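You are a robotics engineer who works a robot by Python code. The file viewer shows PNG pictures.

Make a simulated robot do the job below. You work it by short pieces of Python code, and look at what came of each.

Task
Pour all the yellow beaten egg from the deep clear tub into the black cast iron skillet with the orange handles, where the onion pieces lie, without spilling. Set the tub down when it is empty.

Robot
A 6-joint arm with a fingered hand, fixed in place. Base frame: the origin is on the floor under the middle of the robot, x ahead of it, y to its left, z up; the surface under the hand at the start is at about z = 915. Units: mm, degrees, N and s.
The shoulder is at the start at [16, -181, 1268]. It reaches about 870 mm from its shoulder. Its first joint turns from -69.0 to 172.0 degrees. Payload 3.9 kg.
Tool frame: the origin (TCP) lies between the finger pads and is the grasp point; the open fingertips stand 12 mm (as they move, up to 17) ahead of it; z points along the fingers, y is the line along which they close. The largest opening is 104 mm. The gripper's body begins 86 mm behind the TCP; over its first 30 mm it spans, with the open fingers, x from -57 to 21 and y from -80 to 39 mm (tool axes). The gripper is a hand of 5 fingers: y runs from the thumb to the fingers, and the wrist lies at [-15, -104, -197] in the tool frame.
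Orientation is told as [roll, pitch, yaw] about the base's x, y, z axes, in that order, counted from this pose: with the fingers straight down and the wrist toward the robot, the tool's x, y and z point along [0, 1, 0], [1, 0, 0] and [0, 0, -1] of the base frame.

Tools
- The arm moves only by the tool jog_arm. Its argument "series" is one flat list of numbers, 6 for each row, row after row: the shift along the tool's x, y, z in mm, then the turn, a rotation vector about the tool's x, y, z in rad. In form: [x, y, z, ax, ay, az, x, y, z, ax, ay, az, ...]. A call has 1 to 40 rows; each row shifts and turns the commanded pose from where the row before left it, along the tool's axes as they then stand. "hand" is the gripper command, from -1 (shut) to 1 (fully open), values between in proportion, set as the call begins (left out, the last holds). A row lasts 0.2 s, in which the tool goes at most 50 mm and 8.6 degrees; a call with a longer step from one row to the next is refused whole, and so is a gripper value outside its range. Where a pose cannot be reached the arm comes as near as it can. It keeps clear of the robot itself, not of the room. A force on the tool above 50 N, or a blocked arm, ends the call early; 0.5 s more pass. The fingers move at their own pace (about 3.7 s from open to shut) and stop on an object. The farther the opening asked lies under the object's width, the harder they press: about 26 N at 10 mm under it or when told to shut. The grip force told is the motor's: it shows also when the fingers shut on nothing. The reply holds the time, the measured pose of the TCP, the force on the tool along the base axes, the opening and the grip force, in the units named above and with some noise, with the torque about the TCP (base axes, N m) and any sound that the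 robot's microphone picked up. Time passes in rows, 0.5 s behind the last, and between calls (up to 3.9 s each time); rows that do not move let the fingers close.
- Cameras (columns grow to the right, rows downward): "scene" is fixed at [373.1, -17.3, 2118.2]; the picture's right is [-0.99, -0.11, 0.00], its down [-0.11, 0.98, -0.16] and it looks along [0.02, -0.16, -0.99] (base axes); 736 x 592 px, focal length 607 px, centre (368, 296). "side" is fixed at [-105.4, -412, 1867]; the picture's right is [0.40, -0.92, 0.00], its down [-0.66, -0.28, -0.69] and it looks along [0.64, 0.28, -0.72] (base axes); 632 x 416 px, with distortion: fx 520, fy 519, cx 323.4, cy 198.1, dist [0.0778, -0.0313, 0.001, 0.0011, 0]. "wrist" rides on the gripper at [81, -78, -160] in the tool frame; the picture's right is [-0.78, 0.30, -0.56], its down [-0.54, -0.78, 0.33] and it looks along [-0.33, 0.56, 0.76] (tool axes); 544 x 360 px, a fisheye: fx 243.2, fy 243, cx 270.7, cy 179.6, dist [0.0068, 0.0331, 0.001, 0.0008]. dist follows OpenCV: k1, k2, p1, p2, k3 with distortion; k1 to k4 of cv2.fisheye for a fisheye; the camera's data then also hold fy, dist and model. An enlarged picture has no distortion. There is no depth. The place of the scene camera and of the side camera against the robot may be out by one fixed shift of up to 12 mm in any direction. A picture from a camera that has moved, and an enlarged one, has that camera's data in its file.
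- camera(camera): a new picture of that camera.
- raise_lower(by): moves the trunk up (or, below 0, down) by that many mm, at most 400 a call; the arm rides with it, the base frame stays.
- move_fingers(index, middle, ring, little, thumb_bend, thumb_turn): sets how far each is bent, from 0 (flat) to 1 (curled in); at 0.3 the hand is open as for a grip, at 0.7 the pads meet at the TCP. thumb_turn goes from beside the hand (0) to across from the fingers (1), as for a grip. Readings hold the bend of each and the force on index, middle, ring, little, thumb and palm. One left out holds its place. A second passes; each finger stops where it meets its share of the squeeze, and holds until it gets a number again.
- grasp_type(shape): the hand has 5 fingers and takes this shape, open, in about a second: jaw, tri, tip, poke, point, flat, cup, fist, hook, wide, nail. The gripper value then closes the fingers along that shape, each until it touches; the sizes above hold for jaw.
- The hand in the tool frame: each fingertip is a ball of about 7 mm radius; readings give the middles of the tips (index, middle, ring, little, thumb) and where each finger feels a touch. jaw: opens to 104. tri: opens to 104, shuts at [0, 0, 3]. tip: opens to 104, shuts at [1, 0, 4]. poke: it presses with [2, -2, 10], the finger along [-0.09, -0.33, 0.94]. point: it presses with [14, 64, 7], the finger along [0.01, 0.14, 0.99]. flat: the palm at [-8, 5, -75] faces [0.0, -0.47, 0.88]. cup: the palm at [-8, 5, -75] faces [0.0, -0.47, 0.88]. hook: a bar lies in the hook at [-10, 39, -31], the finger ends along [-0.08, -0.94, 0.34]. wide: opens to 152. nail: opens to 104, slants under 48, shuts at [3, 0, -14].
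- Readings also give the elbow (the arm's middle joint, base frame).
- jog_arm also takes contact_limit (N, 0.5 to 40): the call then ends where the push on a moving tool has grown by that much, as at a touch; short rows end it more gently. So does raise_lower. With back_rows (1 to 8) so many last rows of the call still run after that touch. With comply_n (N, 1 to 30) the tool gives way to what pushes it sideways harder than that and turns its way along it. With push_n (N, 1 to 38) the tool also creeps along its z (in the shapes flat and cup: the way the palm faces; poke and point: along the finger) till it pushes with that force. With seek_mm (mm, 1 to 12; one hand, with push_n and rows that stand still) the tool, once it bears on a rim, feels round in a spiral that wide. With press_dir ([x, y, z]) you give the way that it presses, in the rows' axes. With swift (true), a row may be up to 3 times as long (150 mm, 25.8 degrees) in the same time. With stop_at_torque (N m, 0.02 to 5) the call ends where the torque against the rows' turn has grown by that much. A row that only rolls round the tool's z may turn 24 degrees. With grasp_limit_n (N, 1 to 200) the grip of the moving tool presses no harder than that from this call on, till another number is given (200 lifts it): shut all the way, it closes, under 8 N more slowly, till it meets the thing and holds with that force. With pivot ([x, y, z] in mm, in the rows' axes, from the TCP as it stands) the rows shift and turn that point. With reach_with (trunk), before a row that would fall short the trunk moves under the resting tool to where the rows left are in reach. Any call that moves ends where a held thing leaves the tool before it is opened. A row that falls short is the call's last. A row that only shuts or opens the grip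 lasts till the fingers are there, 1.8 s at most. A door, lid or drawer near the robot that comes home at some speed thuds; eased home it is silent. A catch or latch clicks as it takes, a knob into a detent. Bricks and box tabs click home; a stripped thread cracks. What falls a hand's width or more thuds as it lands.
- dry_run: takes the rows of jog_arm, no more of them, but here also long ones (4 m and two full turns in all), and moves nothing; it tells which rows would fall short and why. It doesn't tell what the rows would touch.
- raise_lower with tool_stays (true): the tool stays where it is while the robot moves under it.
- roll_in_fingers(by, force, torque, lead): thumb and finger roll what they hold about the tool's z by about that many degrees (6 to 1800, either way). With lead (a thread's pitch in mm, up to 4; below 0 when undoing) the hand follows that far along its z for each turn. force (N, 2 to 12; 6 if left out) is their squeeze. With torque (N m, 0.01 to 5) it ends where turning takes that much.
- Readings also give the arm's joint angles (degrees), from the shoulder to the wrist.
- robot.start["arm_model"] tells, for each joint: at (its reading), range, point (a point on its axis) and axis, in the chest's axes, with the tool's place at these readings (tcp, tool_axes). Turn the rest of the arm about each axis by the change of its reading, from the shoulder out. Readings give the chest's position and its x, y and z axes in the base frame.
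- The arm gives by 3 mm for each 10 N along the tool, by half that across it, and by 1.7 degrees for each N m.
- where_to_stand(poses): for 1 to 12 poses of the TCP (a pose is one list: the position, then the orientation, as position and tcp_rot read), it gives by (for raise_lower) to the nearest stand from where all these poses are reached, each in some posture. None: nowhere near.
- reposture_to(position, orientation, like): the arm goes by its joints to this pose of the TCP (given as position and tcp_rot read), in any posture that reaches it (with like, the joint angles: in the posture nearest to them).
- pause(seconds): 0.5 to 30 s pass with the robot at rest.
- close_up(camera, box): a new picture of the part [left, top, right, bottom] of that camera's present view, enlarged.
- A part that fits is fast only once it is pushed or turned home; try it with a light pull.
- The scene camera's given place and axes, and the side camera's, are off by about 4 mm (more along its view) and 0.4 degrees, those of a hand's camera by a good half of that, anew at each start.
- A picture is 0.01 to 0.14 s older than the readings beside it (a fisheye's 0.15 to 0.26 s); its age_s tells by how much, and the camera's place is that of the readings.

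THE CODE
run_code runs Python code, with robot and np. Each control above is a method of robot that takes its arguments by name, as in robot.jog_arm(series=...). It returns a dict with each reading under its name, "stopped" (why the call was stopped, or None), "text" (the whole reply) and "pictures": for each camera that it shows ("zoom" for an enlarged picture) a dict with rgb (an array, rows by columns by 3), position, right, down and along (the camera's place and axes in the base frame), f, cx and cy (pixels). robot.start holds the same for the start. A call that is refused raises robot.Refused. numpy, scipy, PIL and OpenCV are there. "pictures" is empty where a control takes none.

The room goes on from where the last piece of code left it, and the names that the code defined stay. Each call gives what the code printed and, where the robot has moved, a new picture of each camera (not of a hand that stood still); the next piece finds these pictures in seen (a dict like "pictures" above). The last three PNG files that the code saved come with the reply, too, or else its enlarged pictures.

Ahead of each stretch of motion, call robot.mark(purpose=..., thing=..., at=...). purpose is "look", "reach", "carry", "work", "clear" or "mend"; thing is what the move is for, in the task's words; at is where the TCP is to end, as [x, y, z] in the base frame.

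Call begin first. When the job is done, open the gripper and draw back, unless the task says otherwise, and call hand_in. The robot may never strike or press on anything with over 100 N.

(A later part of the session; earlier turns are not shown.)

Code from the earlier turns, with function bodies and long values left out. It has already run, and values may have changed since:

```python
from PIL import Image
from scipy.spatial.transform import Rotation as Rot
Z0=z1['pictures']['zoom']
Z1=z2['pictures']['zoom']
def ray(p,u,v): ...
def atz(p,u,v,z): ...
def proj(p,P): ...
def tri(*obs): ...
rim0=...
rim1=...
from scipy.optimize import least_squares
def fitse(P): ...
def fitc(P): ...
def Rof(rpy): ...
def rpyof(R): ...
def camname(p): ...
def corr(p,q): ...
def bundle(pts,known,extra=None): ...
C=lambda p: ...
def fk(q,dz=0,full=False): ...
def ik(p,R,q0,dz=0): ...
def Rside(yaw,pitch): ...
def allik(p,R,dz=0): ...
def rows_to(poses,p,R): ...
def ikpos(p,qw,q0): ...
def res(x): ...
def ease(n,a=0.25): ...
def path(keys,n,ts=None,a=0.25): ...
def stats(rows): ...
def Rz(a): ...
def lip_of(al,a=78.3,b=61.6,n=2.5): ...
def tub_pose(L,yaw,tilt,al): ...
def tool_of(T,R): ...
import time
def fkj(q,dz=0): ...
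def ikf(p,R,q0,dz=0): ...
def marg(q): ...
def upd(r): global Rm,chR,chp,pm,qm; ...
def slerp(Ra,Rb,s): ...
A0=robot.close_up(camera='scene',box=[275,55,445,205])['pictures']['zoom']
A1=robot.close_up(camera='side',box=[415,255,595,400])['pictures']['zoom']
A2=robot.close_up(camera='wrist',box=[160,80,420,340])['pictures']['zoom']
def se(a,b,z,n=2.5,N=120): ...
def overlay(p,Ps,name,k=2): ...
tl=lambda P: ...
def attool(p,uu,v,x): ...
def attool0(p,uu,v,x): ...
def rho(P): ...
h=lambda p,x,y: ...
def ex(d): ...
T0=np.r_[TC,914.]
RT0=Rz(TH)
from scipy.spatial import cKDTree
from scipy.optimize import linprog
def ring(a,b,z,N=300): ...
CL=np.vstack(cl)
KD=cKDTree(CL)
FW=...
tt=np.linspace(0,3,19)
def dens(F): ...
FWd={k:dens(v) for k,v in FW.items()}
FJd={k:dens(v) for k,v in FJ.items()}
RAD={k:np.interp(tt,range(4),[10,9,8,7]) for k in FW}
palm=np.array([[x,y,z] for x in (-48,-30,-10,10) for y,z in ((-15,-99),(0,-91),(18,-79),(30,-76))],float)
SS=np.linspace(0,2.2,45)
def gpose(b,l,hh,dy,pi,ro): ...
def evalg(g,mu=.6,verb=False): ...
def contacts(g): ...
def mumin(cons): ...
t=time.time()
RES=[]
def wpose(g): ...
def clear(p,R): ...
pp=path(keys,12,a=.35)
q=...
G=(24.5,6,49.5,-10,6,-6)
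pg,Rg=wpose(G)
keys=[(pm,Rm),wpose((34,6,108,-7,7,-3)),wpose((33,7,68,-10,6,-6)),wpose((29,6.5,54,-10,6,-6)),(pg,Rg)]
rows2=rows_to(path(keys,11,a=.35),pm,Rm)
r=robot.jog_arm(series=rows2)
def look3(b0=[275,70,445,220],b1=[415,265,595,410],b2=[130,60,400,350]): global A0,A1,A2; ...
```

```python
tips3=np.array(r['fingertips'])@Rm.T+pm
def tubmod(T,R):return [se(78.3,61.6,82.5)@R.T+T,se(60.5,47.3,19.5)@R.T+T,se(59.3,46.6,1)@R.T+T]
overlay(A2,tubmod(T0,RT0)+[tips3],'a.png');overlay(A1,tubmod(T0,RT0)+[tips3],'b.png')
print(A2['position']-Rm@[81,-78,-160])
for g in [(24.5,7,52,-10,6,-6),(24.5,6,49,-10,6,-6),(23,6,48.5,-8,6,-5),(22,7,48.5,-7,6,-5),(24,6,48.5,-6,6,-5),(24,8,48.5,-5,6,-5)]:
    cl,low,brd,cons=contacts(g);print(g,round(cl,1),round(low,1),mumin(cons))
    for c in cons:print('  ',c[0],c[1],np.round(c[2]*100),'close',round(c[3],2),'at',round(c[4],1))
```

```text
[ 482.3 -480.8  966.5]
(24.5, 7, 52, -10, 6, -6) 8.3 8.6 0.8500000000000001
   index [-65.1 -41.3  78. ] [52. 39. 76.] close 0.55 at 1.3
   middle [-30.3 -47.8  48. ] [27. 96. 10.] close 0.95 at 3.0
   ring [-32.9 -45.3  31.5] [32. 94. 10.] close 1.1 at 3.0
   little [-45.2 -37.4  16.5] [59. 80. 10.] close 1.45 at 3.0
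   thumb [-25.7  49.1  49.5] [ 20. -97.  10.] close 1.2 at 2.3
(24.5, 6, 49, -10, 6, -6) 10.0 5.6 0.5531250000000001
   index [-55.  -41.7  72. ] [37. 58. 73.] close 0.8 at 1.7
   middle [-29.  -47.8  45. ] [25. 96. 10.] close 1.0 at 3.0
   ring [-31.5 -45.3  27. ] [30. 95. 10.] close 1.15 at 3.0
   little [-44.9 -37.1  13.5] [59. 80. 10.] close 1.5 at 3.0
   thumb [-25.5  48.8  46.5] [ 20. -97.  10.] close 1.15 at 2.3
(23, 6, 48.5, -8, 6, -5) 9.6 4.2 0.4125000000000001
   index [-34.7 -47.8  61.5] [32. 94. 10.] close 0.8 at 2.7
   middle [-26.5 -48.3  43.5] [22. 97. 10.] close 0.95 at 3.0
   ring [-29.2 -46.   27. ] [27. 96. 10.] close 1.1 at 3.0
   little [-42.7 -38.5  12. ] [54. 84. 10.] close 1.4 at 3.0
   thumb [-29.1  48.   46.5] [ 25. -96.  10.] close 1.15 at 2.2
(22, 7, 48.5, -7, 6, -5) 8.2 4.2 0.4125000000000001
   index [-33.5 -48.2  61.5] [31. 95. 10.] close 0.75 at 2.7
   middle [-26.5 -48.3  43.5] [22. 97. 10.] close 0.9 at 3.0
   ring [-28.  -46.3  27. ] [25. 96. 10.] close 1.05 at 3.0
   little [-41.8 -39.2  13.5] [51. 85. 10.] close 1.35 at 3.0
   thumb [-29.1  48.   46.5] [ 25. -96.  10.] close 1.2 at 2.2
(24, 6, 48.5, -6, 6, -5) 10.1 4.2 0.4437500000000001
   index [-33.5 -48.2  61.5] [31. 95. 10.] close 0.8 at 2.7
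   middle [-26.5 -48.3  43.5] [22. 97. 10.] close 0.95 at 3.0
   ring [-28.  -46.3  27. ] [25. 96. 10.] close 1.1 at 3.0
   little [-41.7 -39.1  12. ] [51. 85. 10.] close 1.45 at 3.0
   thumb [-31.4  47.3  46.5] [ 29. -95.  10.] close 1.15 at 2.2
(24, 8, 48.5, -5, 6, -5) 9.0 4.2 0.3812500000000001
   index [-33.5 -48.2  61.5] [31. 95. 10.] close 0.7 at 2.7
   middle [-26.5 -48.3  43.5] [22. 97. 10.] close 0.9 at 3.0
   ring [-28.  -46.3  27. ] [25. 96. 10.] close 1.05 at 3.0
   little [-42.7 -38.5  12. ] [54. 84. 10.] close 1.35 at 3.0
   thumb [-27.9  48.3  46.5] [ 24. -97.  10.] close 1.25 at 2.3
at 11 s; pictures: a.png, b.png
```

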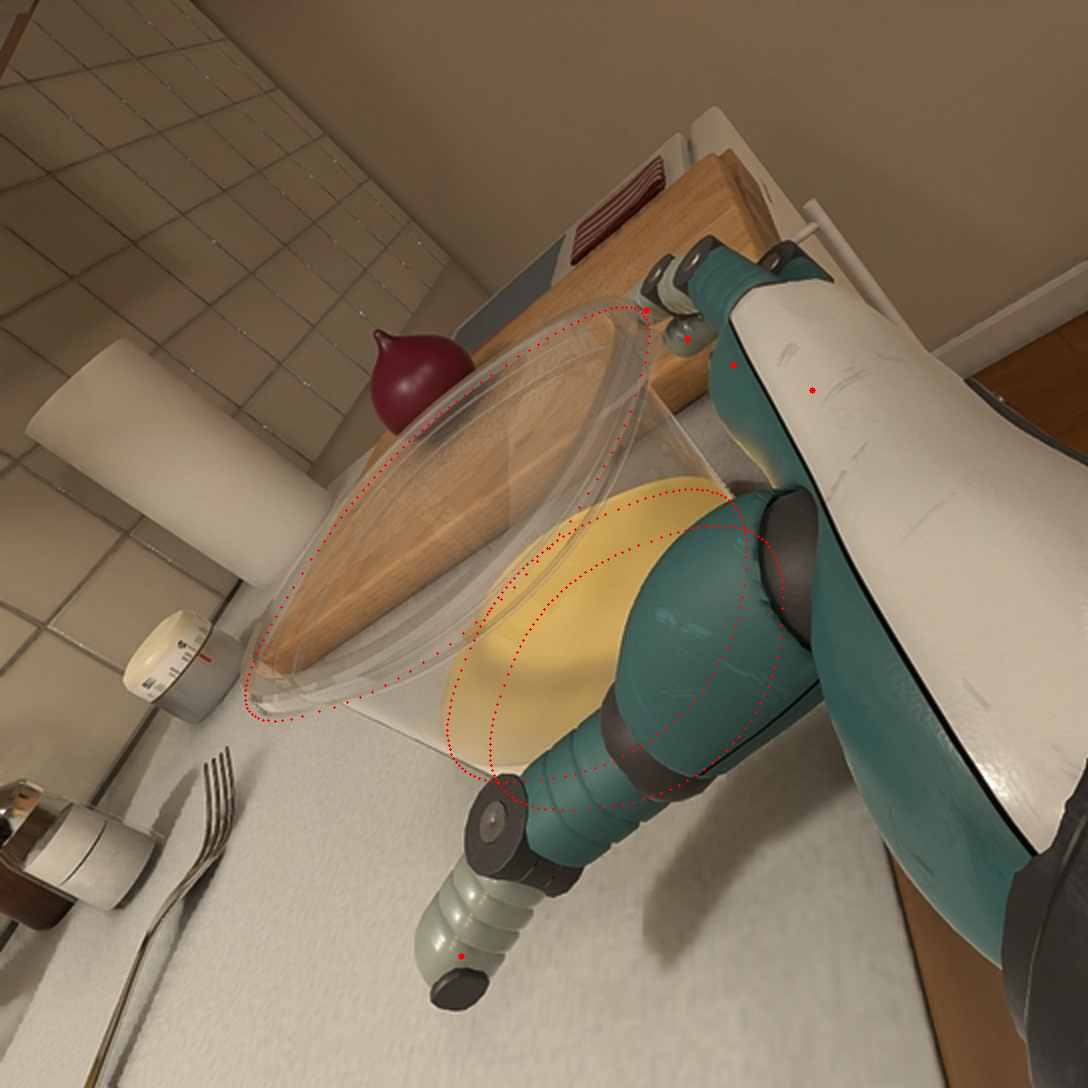

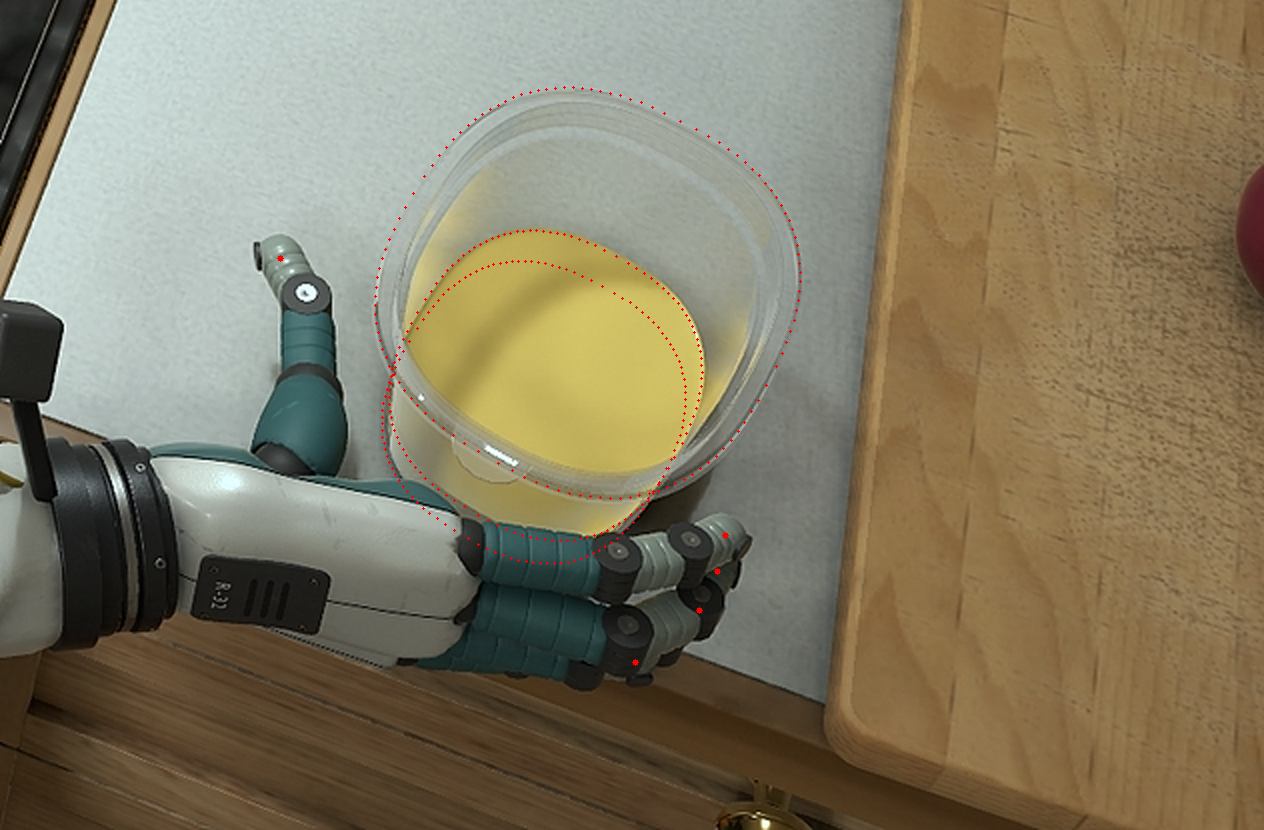

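```python
G=(22.5,7,48.8,-8,6,-5);pg,Rg=wpose(G)
p_now=np.array([483,-481.1,966.4])
rows3=rows_to([((p_now+pg)/2,slerp(Rm,Rg,.5)),(pg,Rg)],p_now,Rm)+[0.]*6*9
robot.mark(purpose='reach',thing='deep clear tub',at=[float(x) for x in pg])
r=robot.jog_arm(series=rows3,hand=-1,grasp_limit_n=18);print(r['text']);upd(r);print(pg,rpyof(Rg))
look3()
```

```text
clock: 13.8
position: [485.4, -481.4, 962.5]
tcp_rot: [84.1, -5.4, -110.4]
contact_force: [-0.9, 1.2, 0.2]
mean force: [-0.27, -0.05, 0.07]
moment: [-0.03, 0.0, -0.01]
finger_gap: 102.2
grip_force: 18.2
shape: wide
bend: [0.28, 0.31, 0.34, 0.28, 0.32, 0.98]
finger forces: [0.0, 1.1, 0.0, 0.0, 1.5, 0.0]
fingertips: [[5.7, 64.1, -0.3], [-10.8, 58.0, 3.9], [-27.2, 54.8, 0.6], [-42.7, 59.2, -21.0], [0.3, -52.6, 3.8]]
touch: [-, [-9.7, 51.9, 5.5], -, -, [0.6, -43.2, -5.5]]
joint angles: [1.8, 26.5, 0.0, 106.6, -56.5, -66.0, 159.1]
elbow: [44.8, -328.7, 870.5]
joints allow a turn about the tool's z of: [40.0, -130.0]
trunk travel left (down, up): [-271.0, 186.0]
chest position: [-5.2, -2.9, 1166.2]
chest axes: [[0.9957, 0.0003, -0.0926], [-0.0001, 1.0, 0.003], [0.0926, -0.0029, 0.9957]]
[ 485.9 -481.8  962.8] [  84.    -5.  -110.3]
at 14 s; pictures: scene, wrist, side, a.png, b.png, c.png
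```

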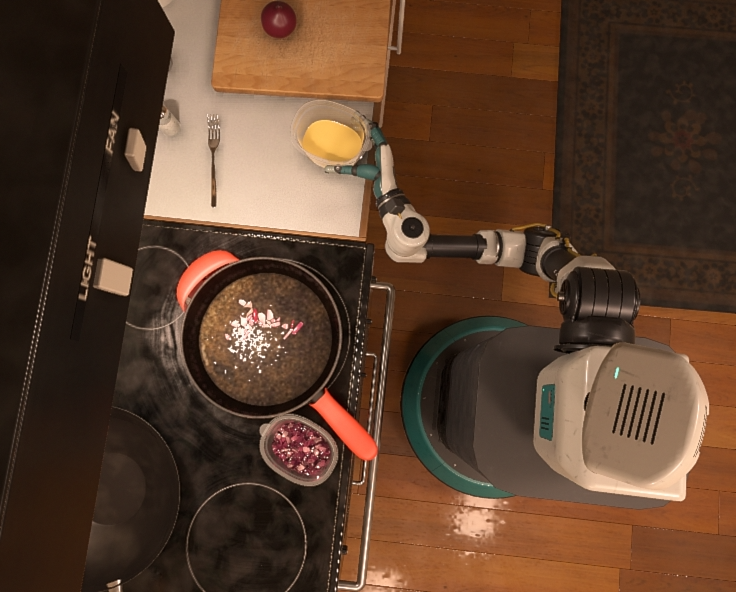

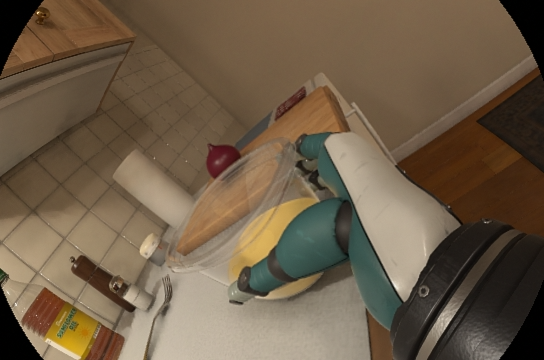

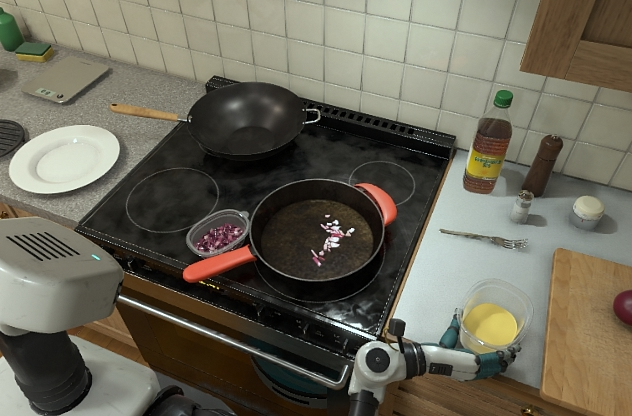

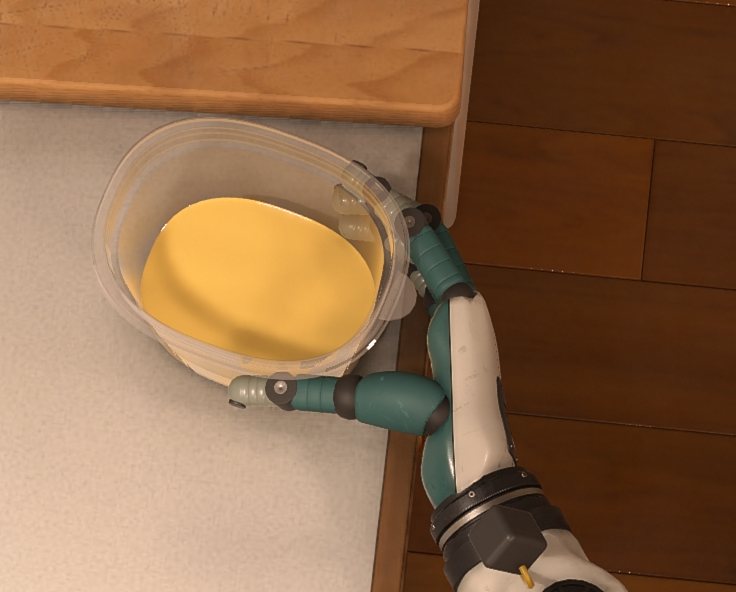

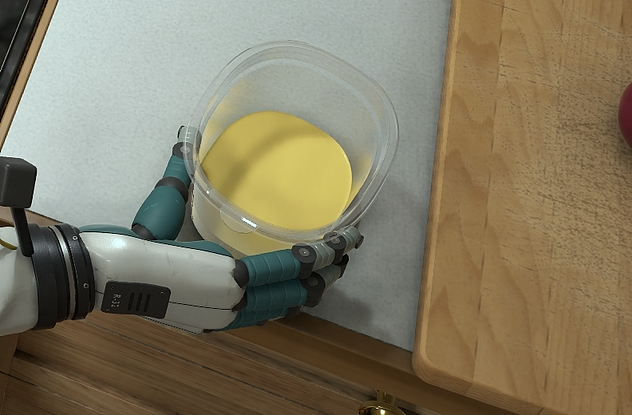

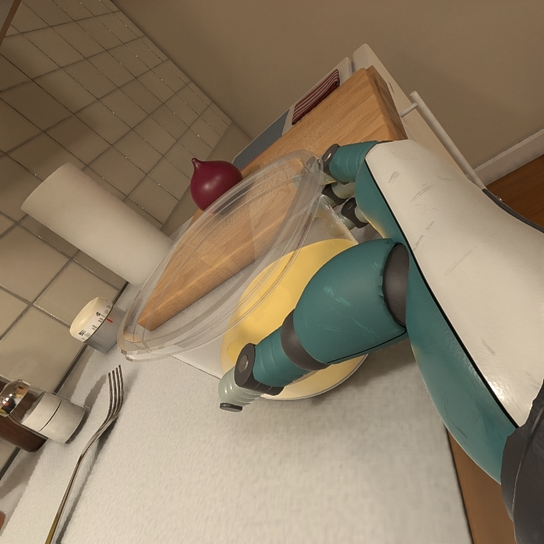

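```python
r=robot.pause(seconds=0.5);print(r['text']);upd(r)
look3([285,85,405,195],[435,272,545,390],[200,120,360,320])
```

```text
clock: 14.3
position: [485.2, -481.9, 962.2]
tcp_rot: [84.1, -5.5, -110.4]
contact_force: [0.8, -0.1, 1.6]
mean force: [0.22, 0.23, -0.72]
moment: [-0.04, -0.03, 0.0]
finger_gap: 101.7
grip_force: 17.9
shape: wide
bend: [0.3, 0.31, 0.34, 0.28, 0.12, 0.92]
finger forces: [6.7, 4.9, 0.5, 0.0, 12.7, 0.0]
fingertips: [[5.3, 61.0, 1.3], [-11.9, 57.4, 3.7], [-26.8, 53.8, 1.2], [-42.7, 59.2, -21.0], [1.3, -46.2, 4.5]]
touch: [[6.9, 55.8, 3.2], [-9.5, 52.2, 4.9], [-25.8, 47.8, 2.6], -, [2.3, -37.7, -3.4]]
joint angles: [1.7, 26.6, 0.0, 106.6, -56.5, -66.0, 159.2]
elbow: [44.8, -328.7, 870.5]
trunk travel left (down, up): [-271.0, 186.0]
chest position: [-5.0, -3.1, 1166.2]
chest axes: [[0.9957, 0.0003, -0.0927], [0.0, 1.0, 0.0031], [0.0927, -0.0031, 0.9957]]
at 14 s; pictures: scene, wrist, side, a.png, b.png, c.png
```

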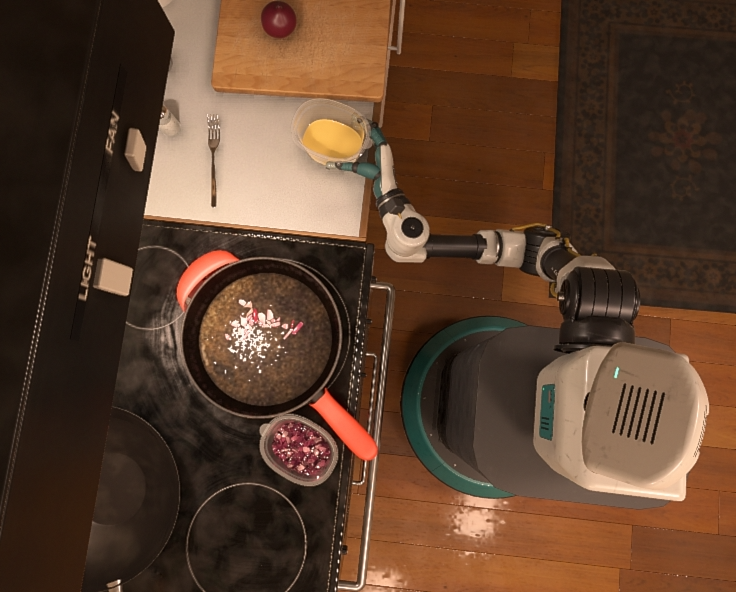

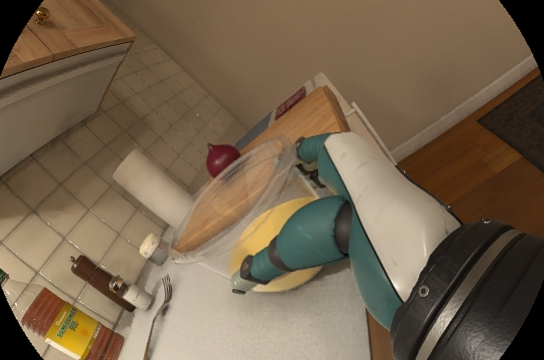

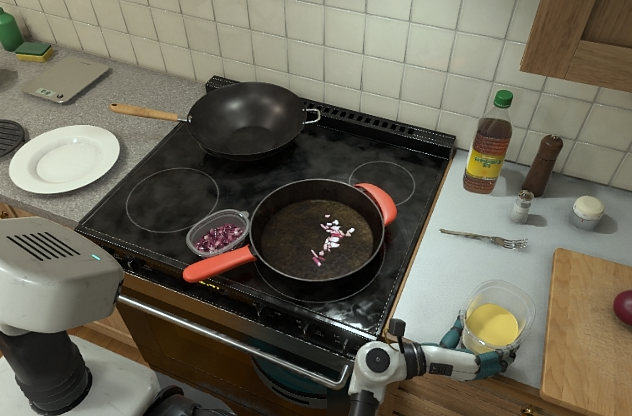

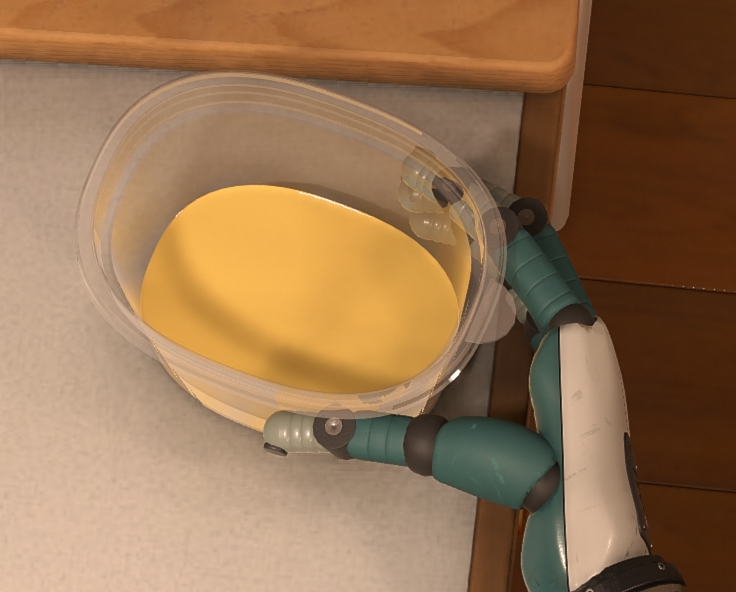

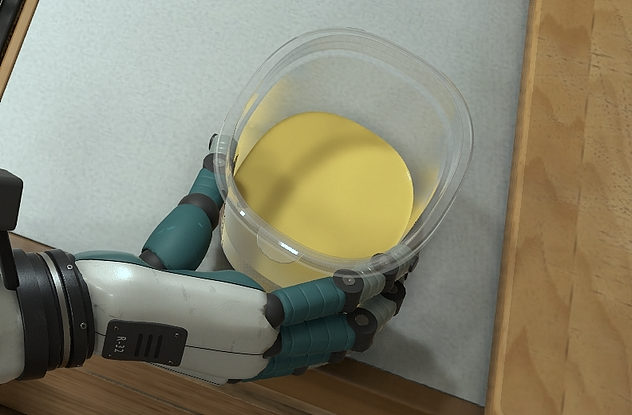

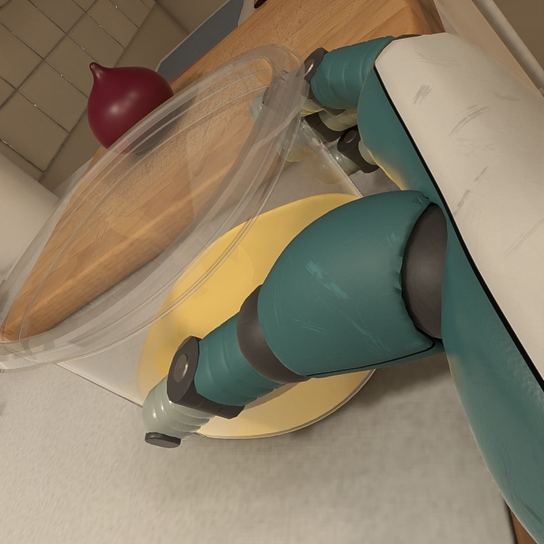

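```python
def fittub(obs,T,R,free_ab=True):
    def r_(x):
        Rr=Rot.from_rotvec(np.radians(x[3:6])).as_matrix()@R;P=ring(x[6],x[7],82.5,720)@Rr.T+T+x[:3];out=[]
        for p,uv in obs:
            c=C(p);pr=proj(c,P);uv=np.array(uv,float);i=cKDTree(pr).query(uv)[1]
            tg=pr[(i+1)%720]-pr[i-1];tg/=np.linalg.norm(tg,axis=1)[:,None];d=uv-pr[i]
            out.append((tg[:,0]*d[:,1]-tg[:,1]*d[:,0])*np.linalg.norm(P.mean(0)-c['position'])/c['f'])
        out.append((x[6:]-[78.3,61.6])*(0.05 if free_ab else 5))
        return np.concatenate(out)
    s=least_squares(r_,[0,0,0,0,0,0,78.3,61.6]);x=s.x
    Rr=Rot.from_rotvec(np.radians(x[3:6])).as_matrix()@R
    print('T',T+x[:3],'rpy',Rot.from_matrix(Rr).as_euler('xyz',degrees=True),'ab',x[6:],'rms',s.fun.std().round(2));return T+x[:3],Rr
fittub([(Z0,rim0),(Z1,rim1)],T0,RT0)
ra=[(250,72),(200,77),(160,93),(125,120),(97,160),(81,205),(77,245),(85,285),(108,322),(150,355),(420,130),(370,103),(310,81),(470,168),(497,205),(507,250),(497,300),(470,365),(430,399)]
rb=[(335,27),(300,35),(270,57),(243,90),(222,130),(215,165),(222,195),(375,34),(415,52),(450,80),(469,110),(475,145),(465,185),(440,230),(410,260),(370,277)]
T1,RT1=fittub([(A0,ra),(A1,rb)],T0,RT0)
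overlay(A2,tubmod(T1,RT1),'a.png')
H0,H1,H2=A0,A1,A2
```

```text
T [ 507.  -495.7  912.4] rpy [ -1.3  -0.7 -11.3] ab [77.9 61.6] rms 0.76
T [ 513.1 -497.2  910.6] rpy [  0.   -2.4 -14. ] ab [77.3 60.2] rms 0.79
at 14 s; pictures: a.png
```

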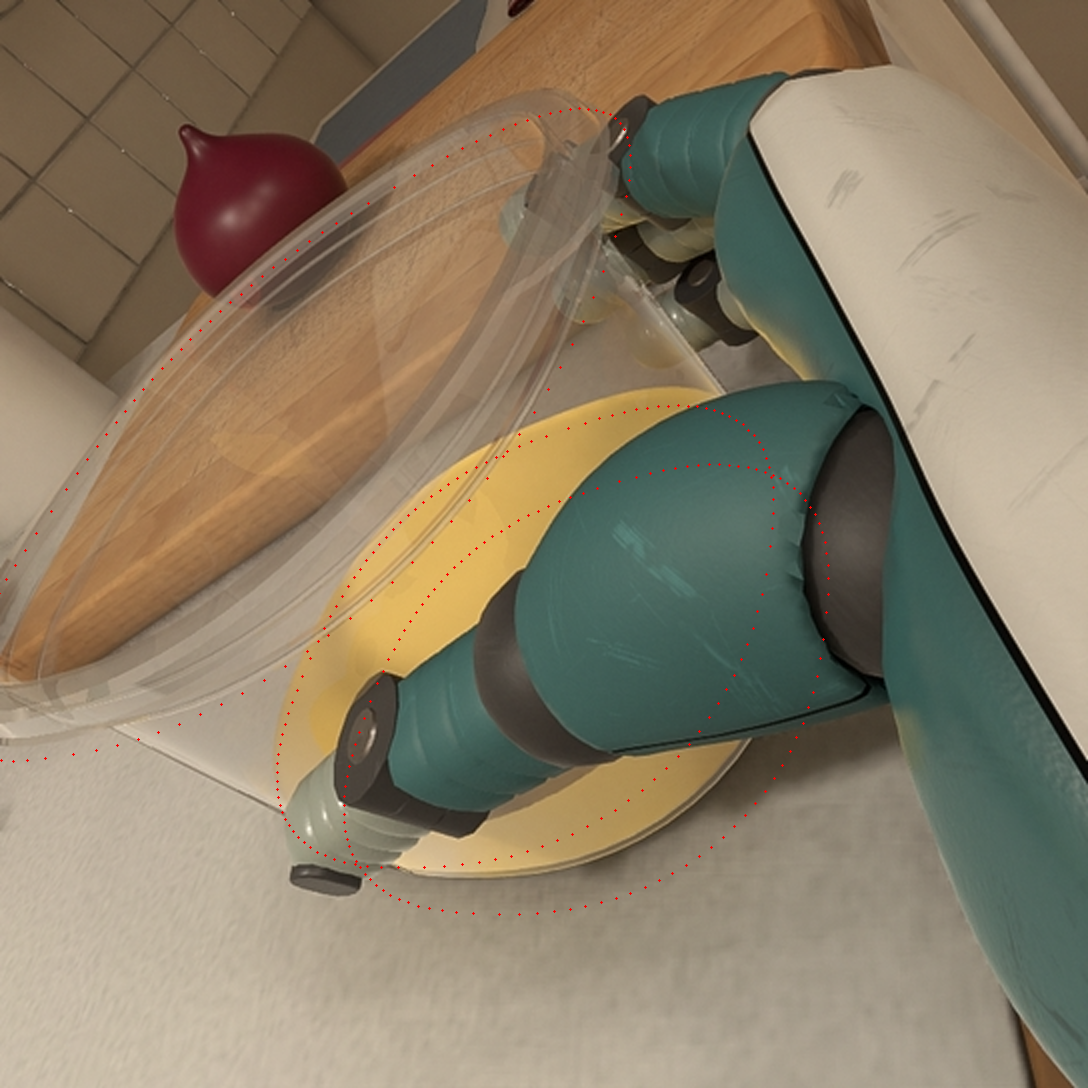

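```python
pG,RG_=pm.copy(),Rm.copy()
T1=np.array([510.5,-495.8,914.]);RT1=Rz(-15.8)
robot.mark(purpose='carry',thing='deep clear tub',at=[610.,-205.,1050.])
rows4=rows_to([(pm+[0,0,z],Rm) for z in (3,9,17,25,30)],pm,Rm)+[0.]*12
r=robot.jog_arm(series=rows4);print(r['text']);upd(r)
look3([285,80,405,190],[440,265,550,383],[150,110,360,320])
```

```text
clock: 15.9
position: [485.8, -482.0, 991.5]
tcp_rot: [84.0, -5.4, -110.4]
contact_force: [0.2, 0.1, -1.3]
mean force: [0.17, 0.01, -1.95]
moment: [0.02, 0.04, -0.03]
finger_gap: 100.0
grip_force: 17.7
shape: wide
bend: [0.32, 0.33, 0.35, 0.28, 0.34, 0.98]
finger forces: [5.7, 5.5, 0.4, 0.1, 11.9, 0.0]
fingertips: [[5.6, 59.1, 2.0], [-12.1, 56.1, 4.4], [-27.9, 52.9, 1.6], [-42.7, 59.2, -21.0], [0.0, -46.9, 5.1]]
touch: [[6.1, 54.1, 3.7], [-11.0, 51.6, 6.2], [-26.4, 47.2, 2.5], -, [-0.3, -41.7, 3.9]]
joint angles: [3.6, 28.2, 0.0, 110.5, -52.5, -69.1, 154.0]
elbow: [54.0, -339.0, 869.9]
joints allow a turn about the tool's z of: [40.0, -110.0]
trunk travel left (down, up): [-271.0, 186.0]
chest position: [-4.9, -3.3, 1166.2]
chest axes: [[0.9957, 0.0003, -0.0928], [0.0, 1.0, 0.0033], [0.0928, -0.0033, 0.9957]]
at 16 s; pictures: scene, wrist, side, a.png, b.png, c.png
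```

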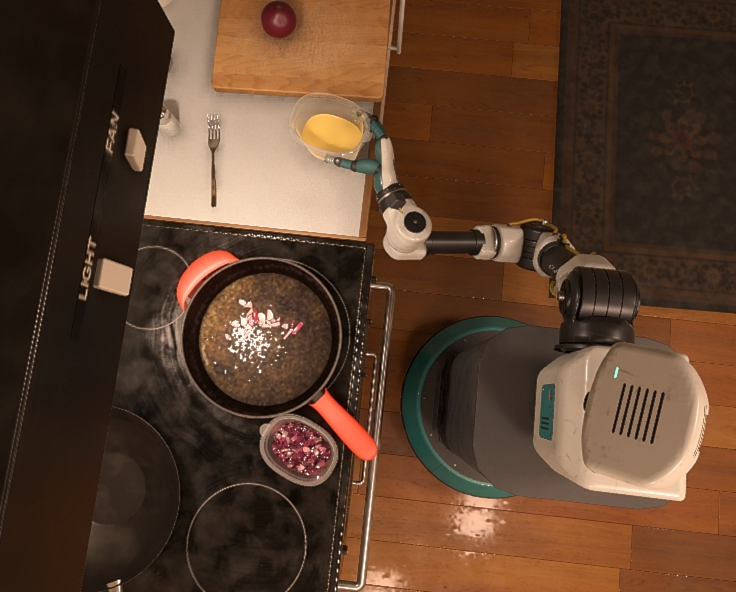

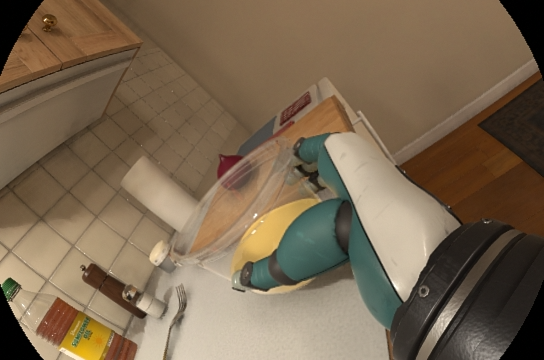

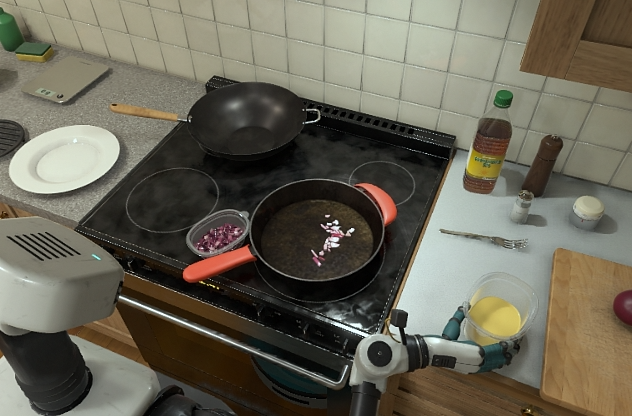

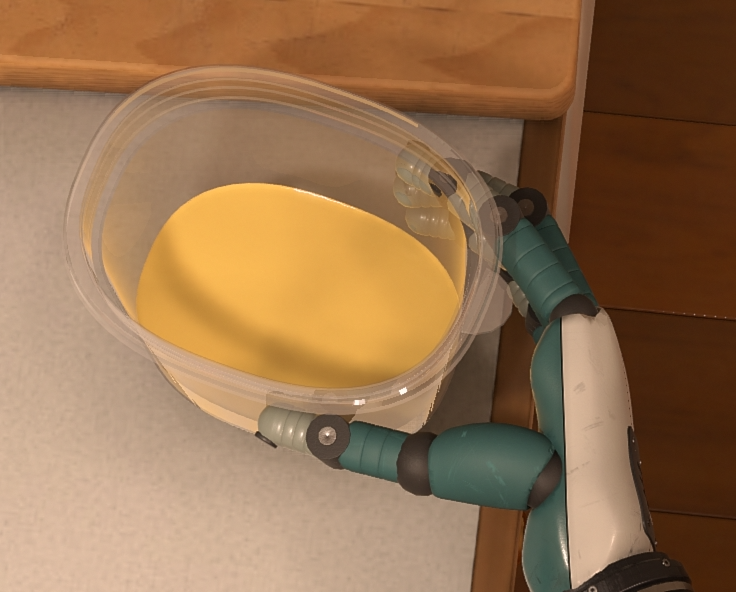

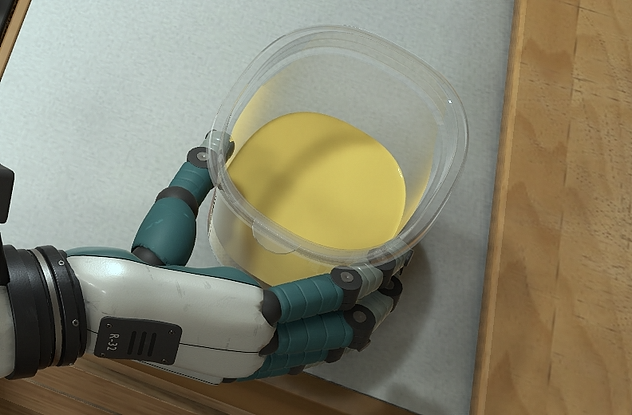

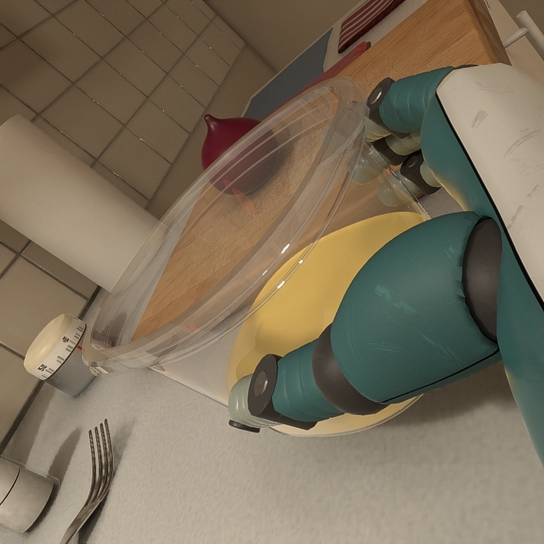

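```python
N2=robot.close_up(camera='wrist',box=[200,120,360,320])['pictures']['zoom']
Image.fromarray(np.hstack([H2['rgb'],N2['rgb']])).resize((1632,816),Image.LANCZOS).save('a.png')
ra=[(235,65),(190,70),(150,85),(113,110),(85,150),(69,195),(64,235),(72,275),(95,315),(140,352),(420,123),(365,95),(300,73),(470,165),(495,205),(502,250),(490,305),(462,362),(420,398),(360,413)]
rb=[(335,25),(297,31),(265,50),(237,83),(215,120),(205,155),(211,185),(372,32),(412,52),(445,78),(463,105),(469,140),(460,175),(436,218),(405,252),(360,270)]
rw=[(340,75),(300,92),(250,128),(195,176),(140,240),(100,300),(83,345),(90,370),(115,375),(165,366),(362,90),(368,120)]
T2,RT2=fittub([(A0,ra),(A1,rb),(A2,rw)],T1+[0,0,29],RT1)
overlay(A2,tubmod(T2,RT2),'b.png');overlay(A0,tubmod(T2,RT2),'c.png')
```

```text
T [ 509.6 -498.2  940.6] rpy [ -2.1  -0.2 -14.4] ab [77.3 59.2] rms 0.75
at 16 s; pictures: a.png, b.png, c.png
```

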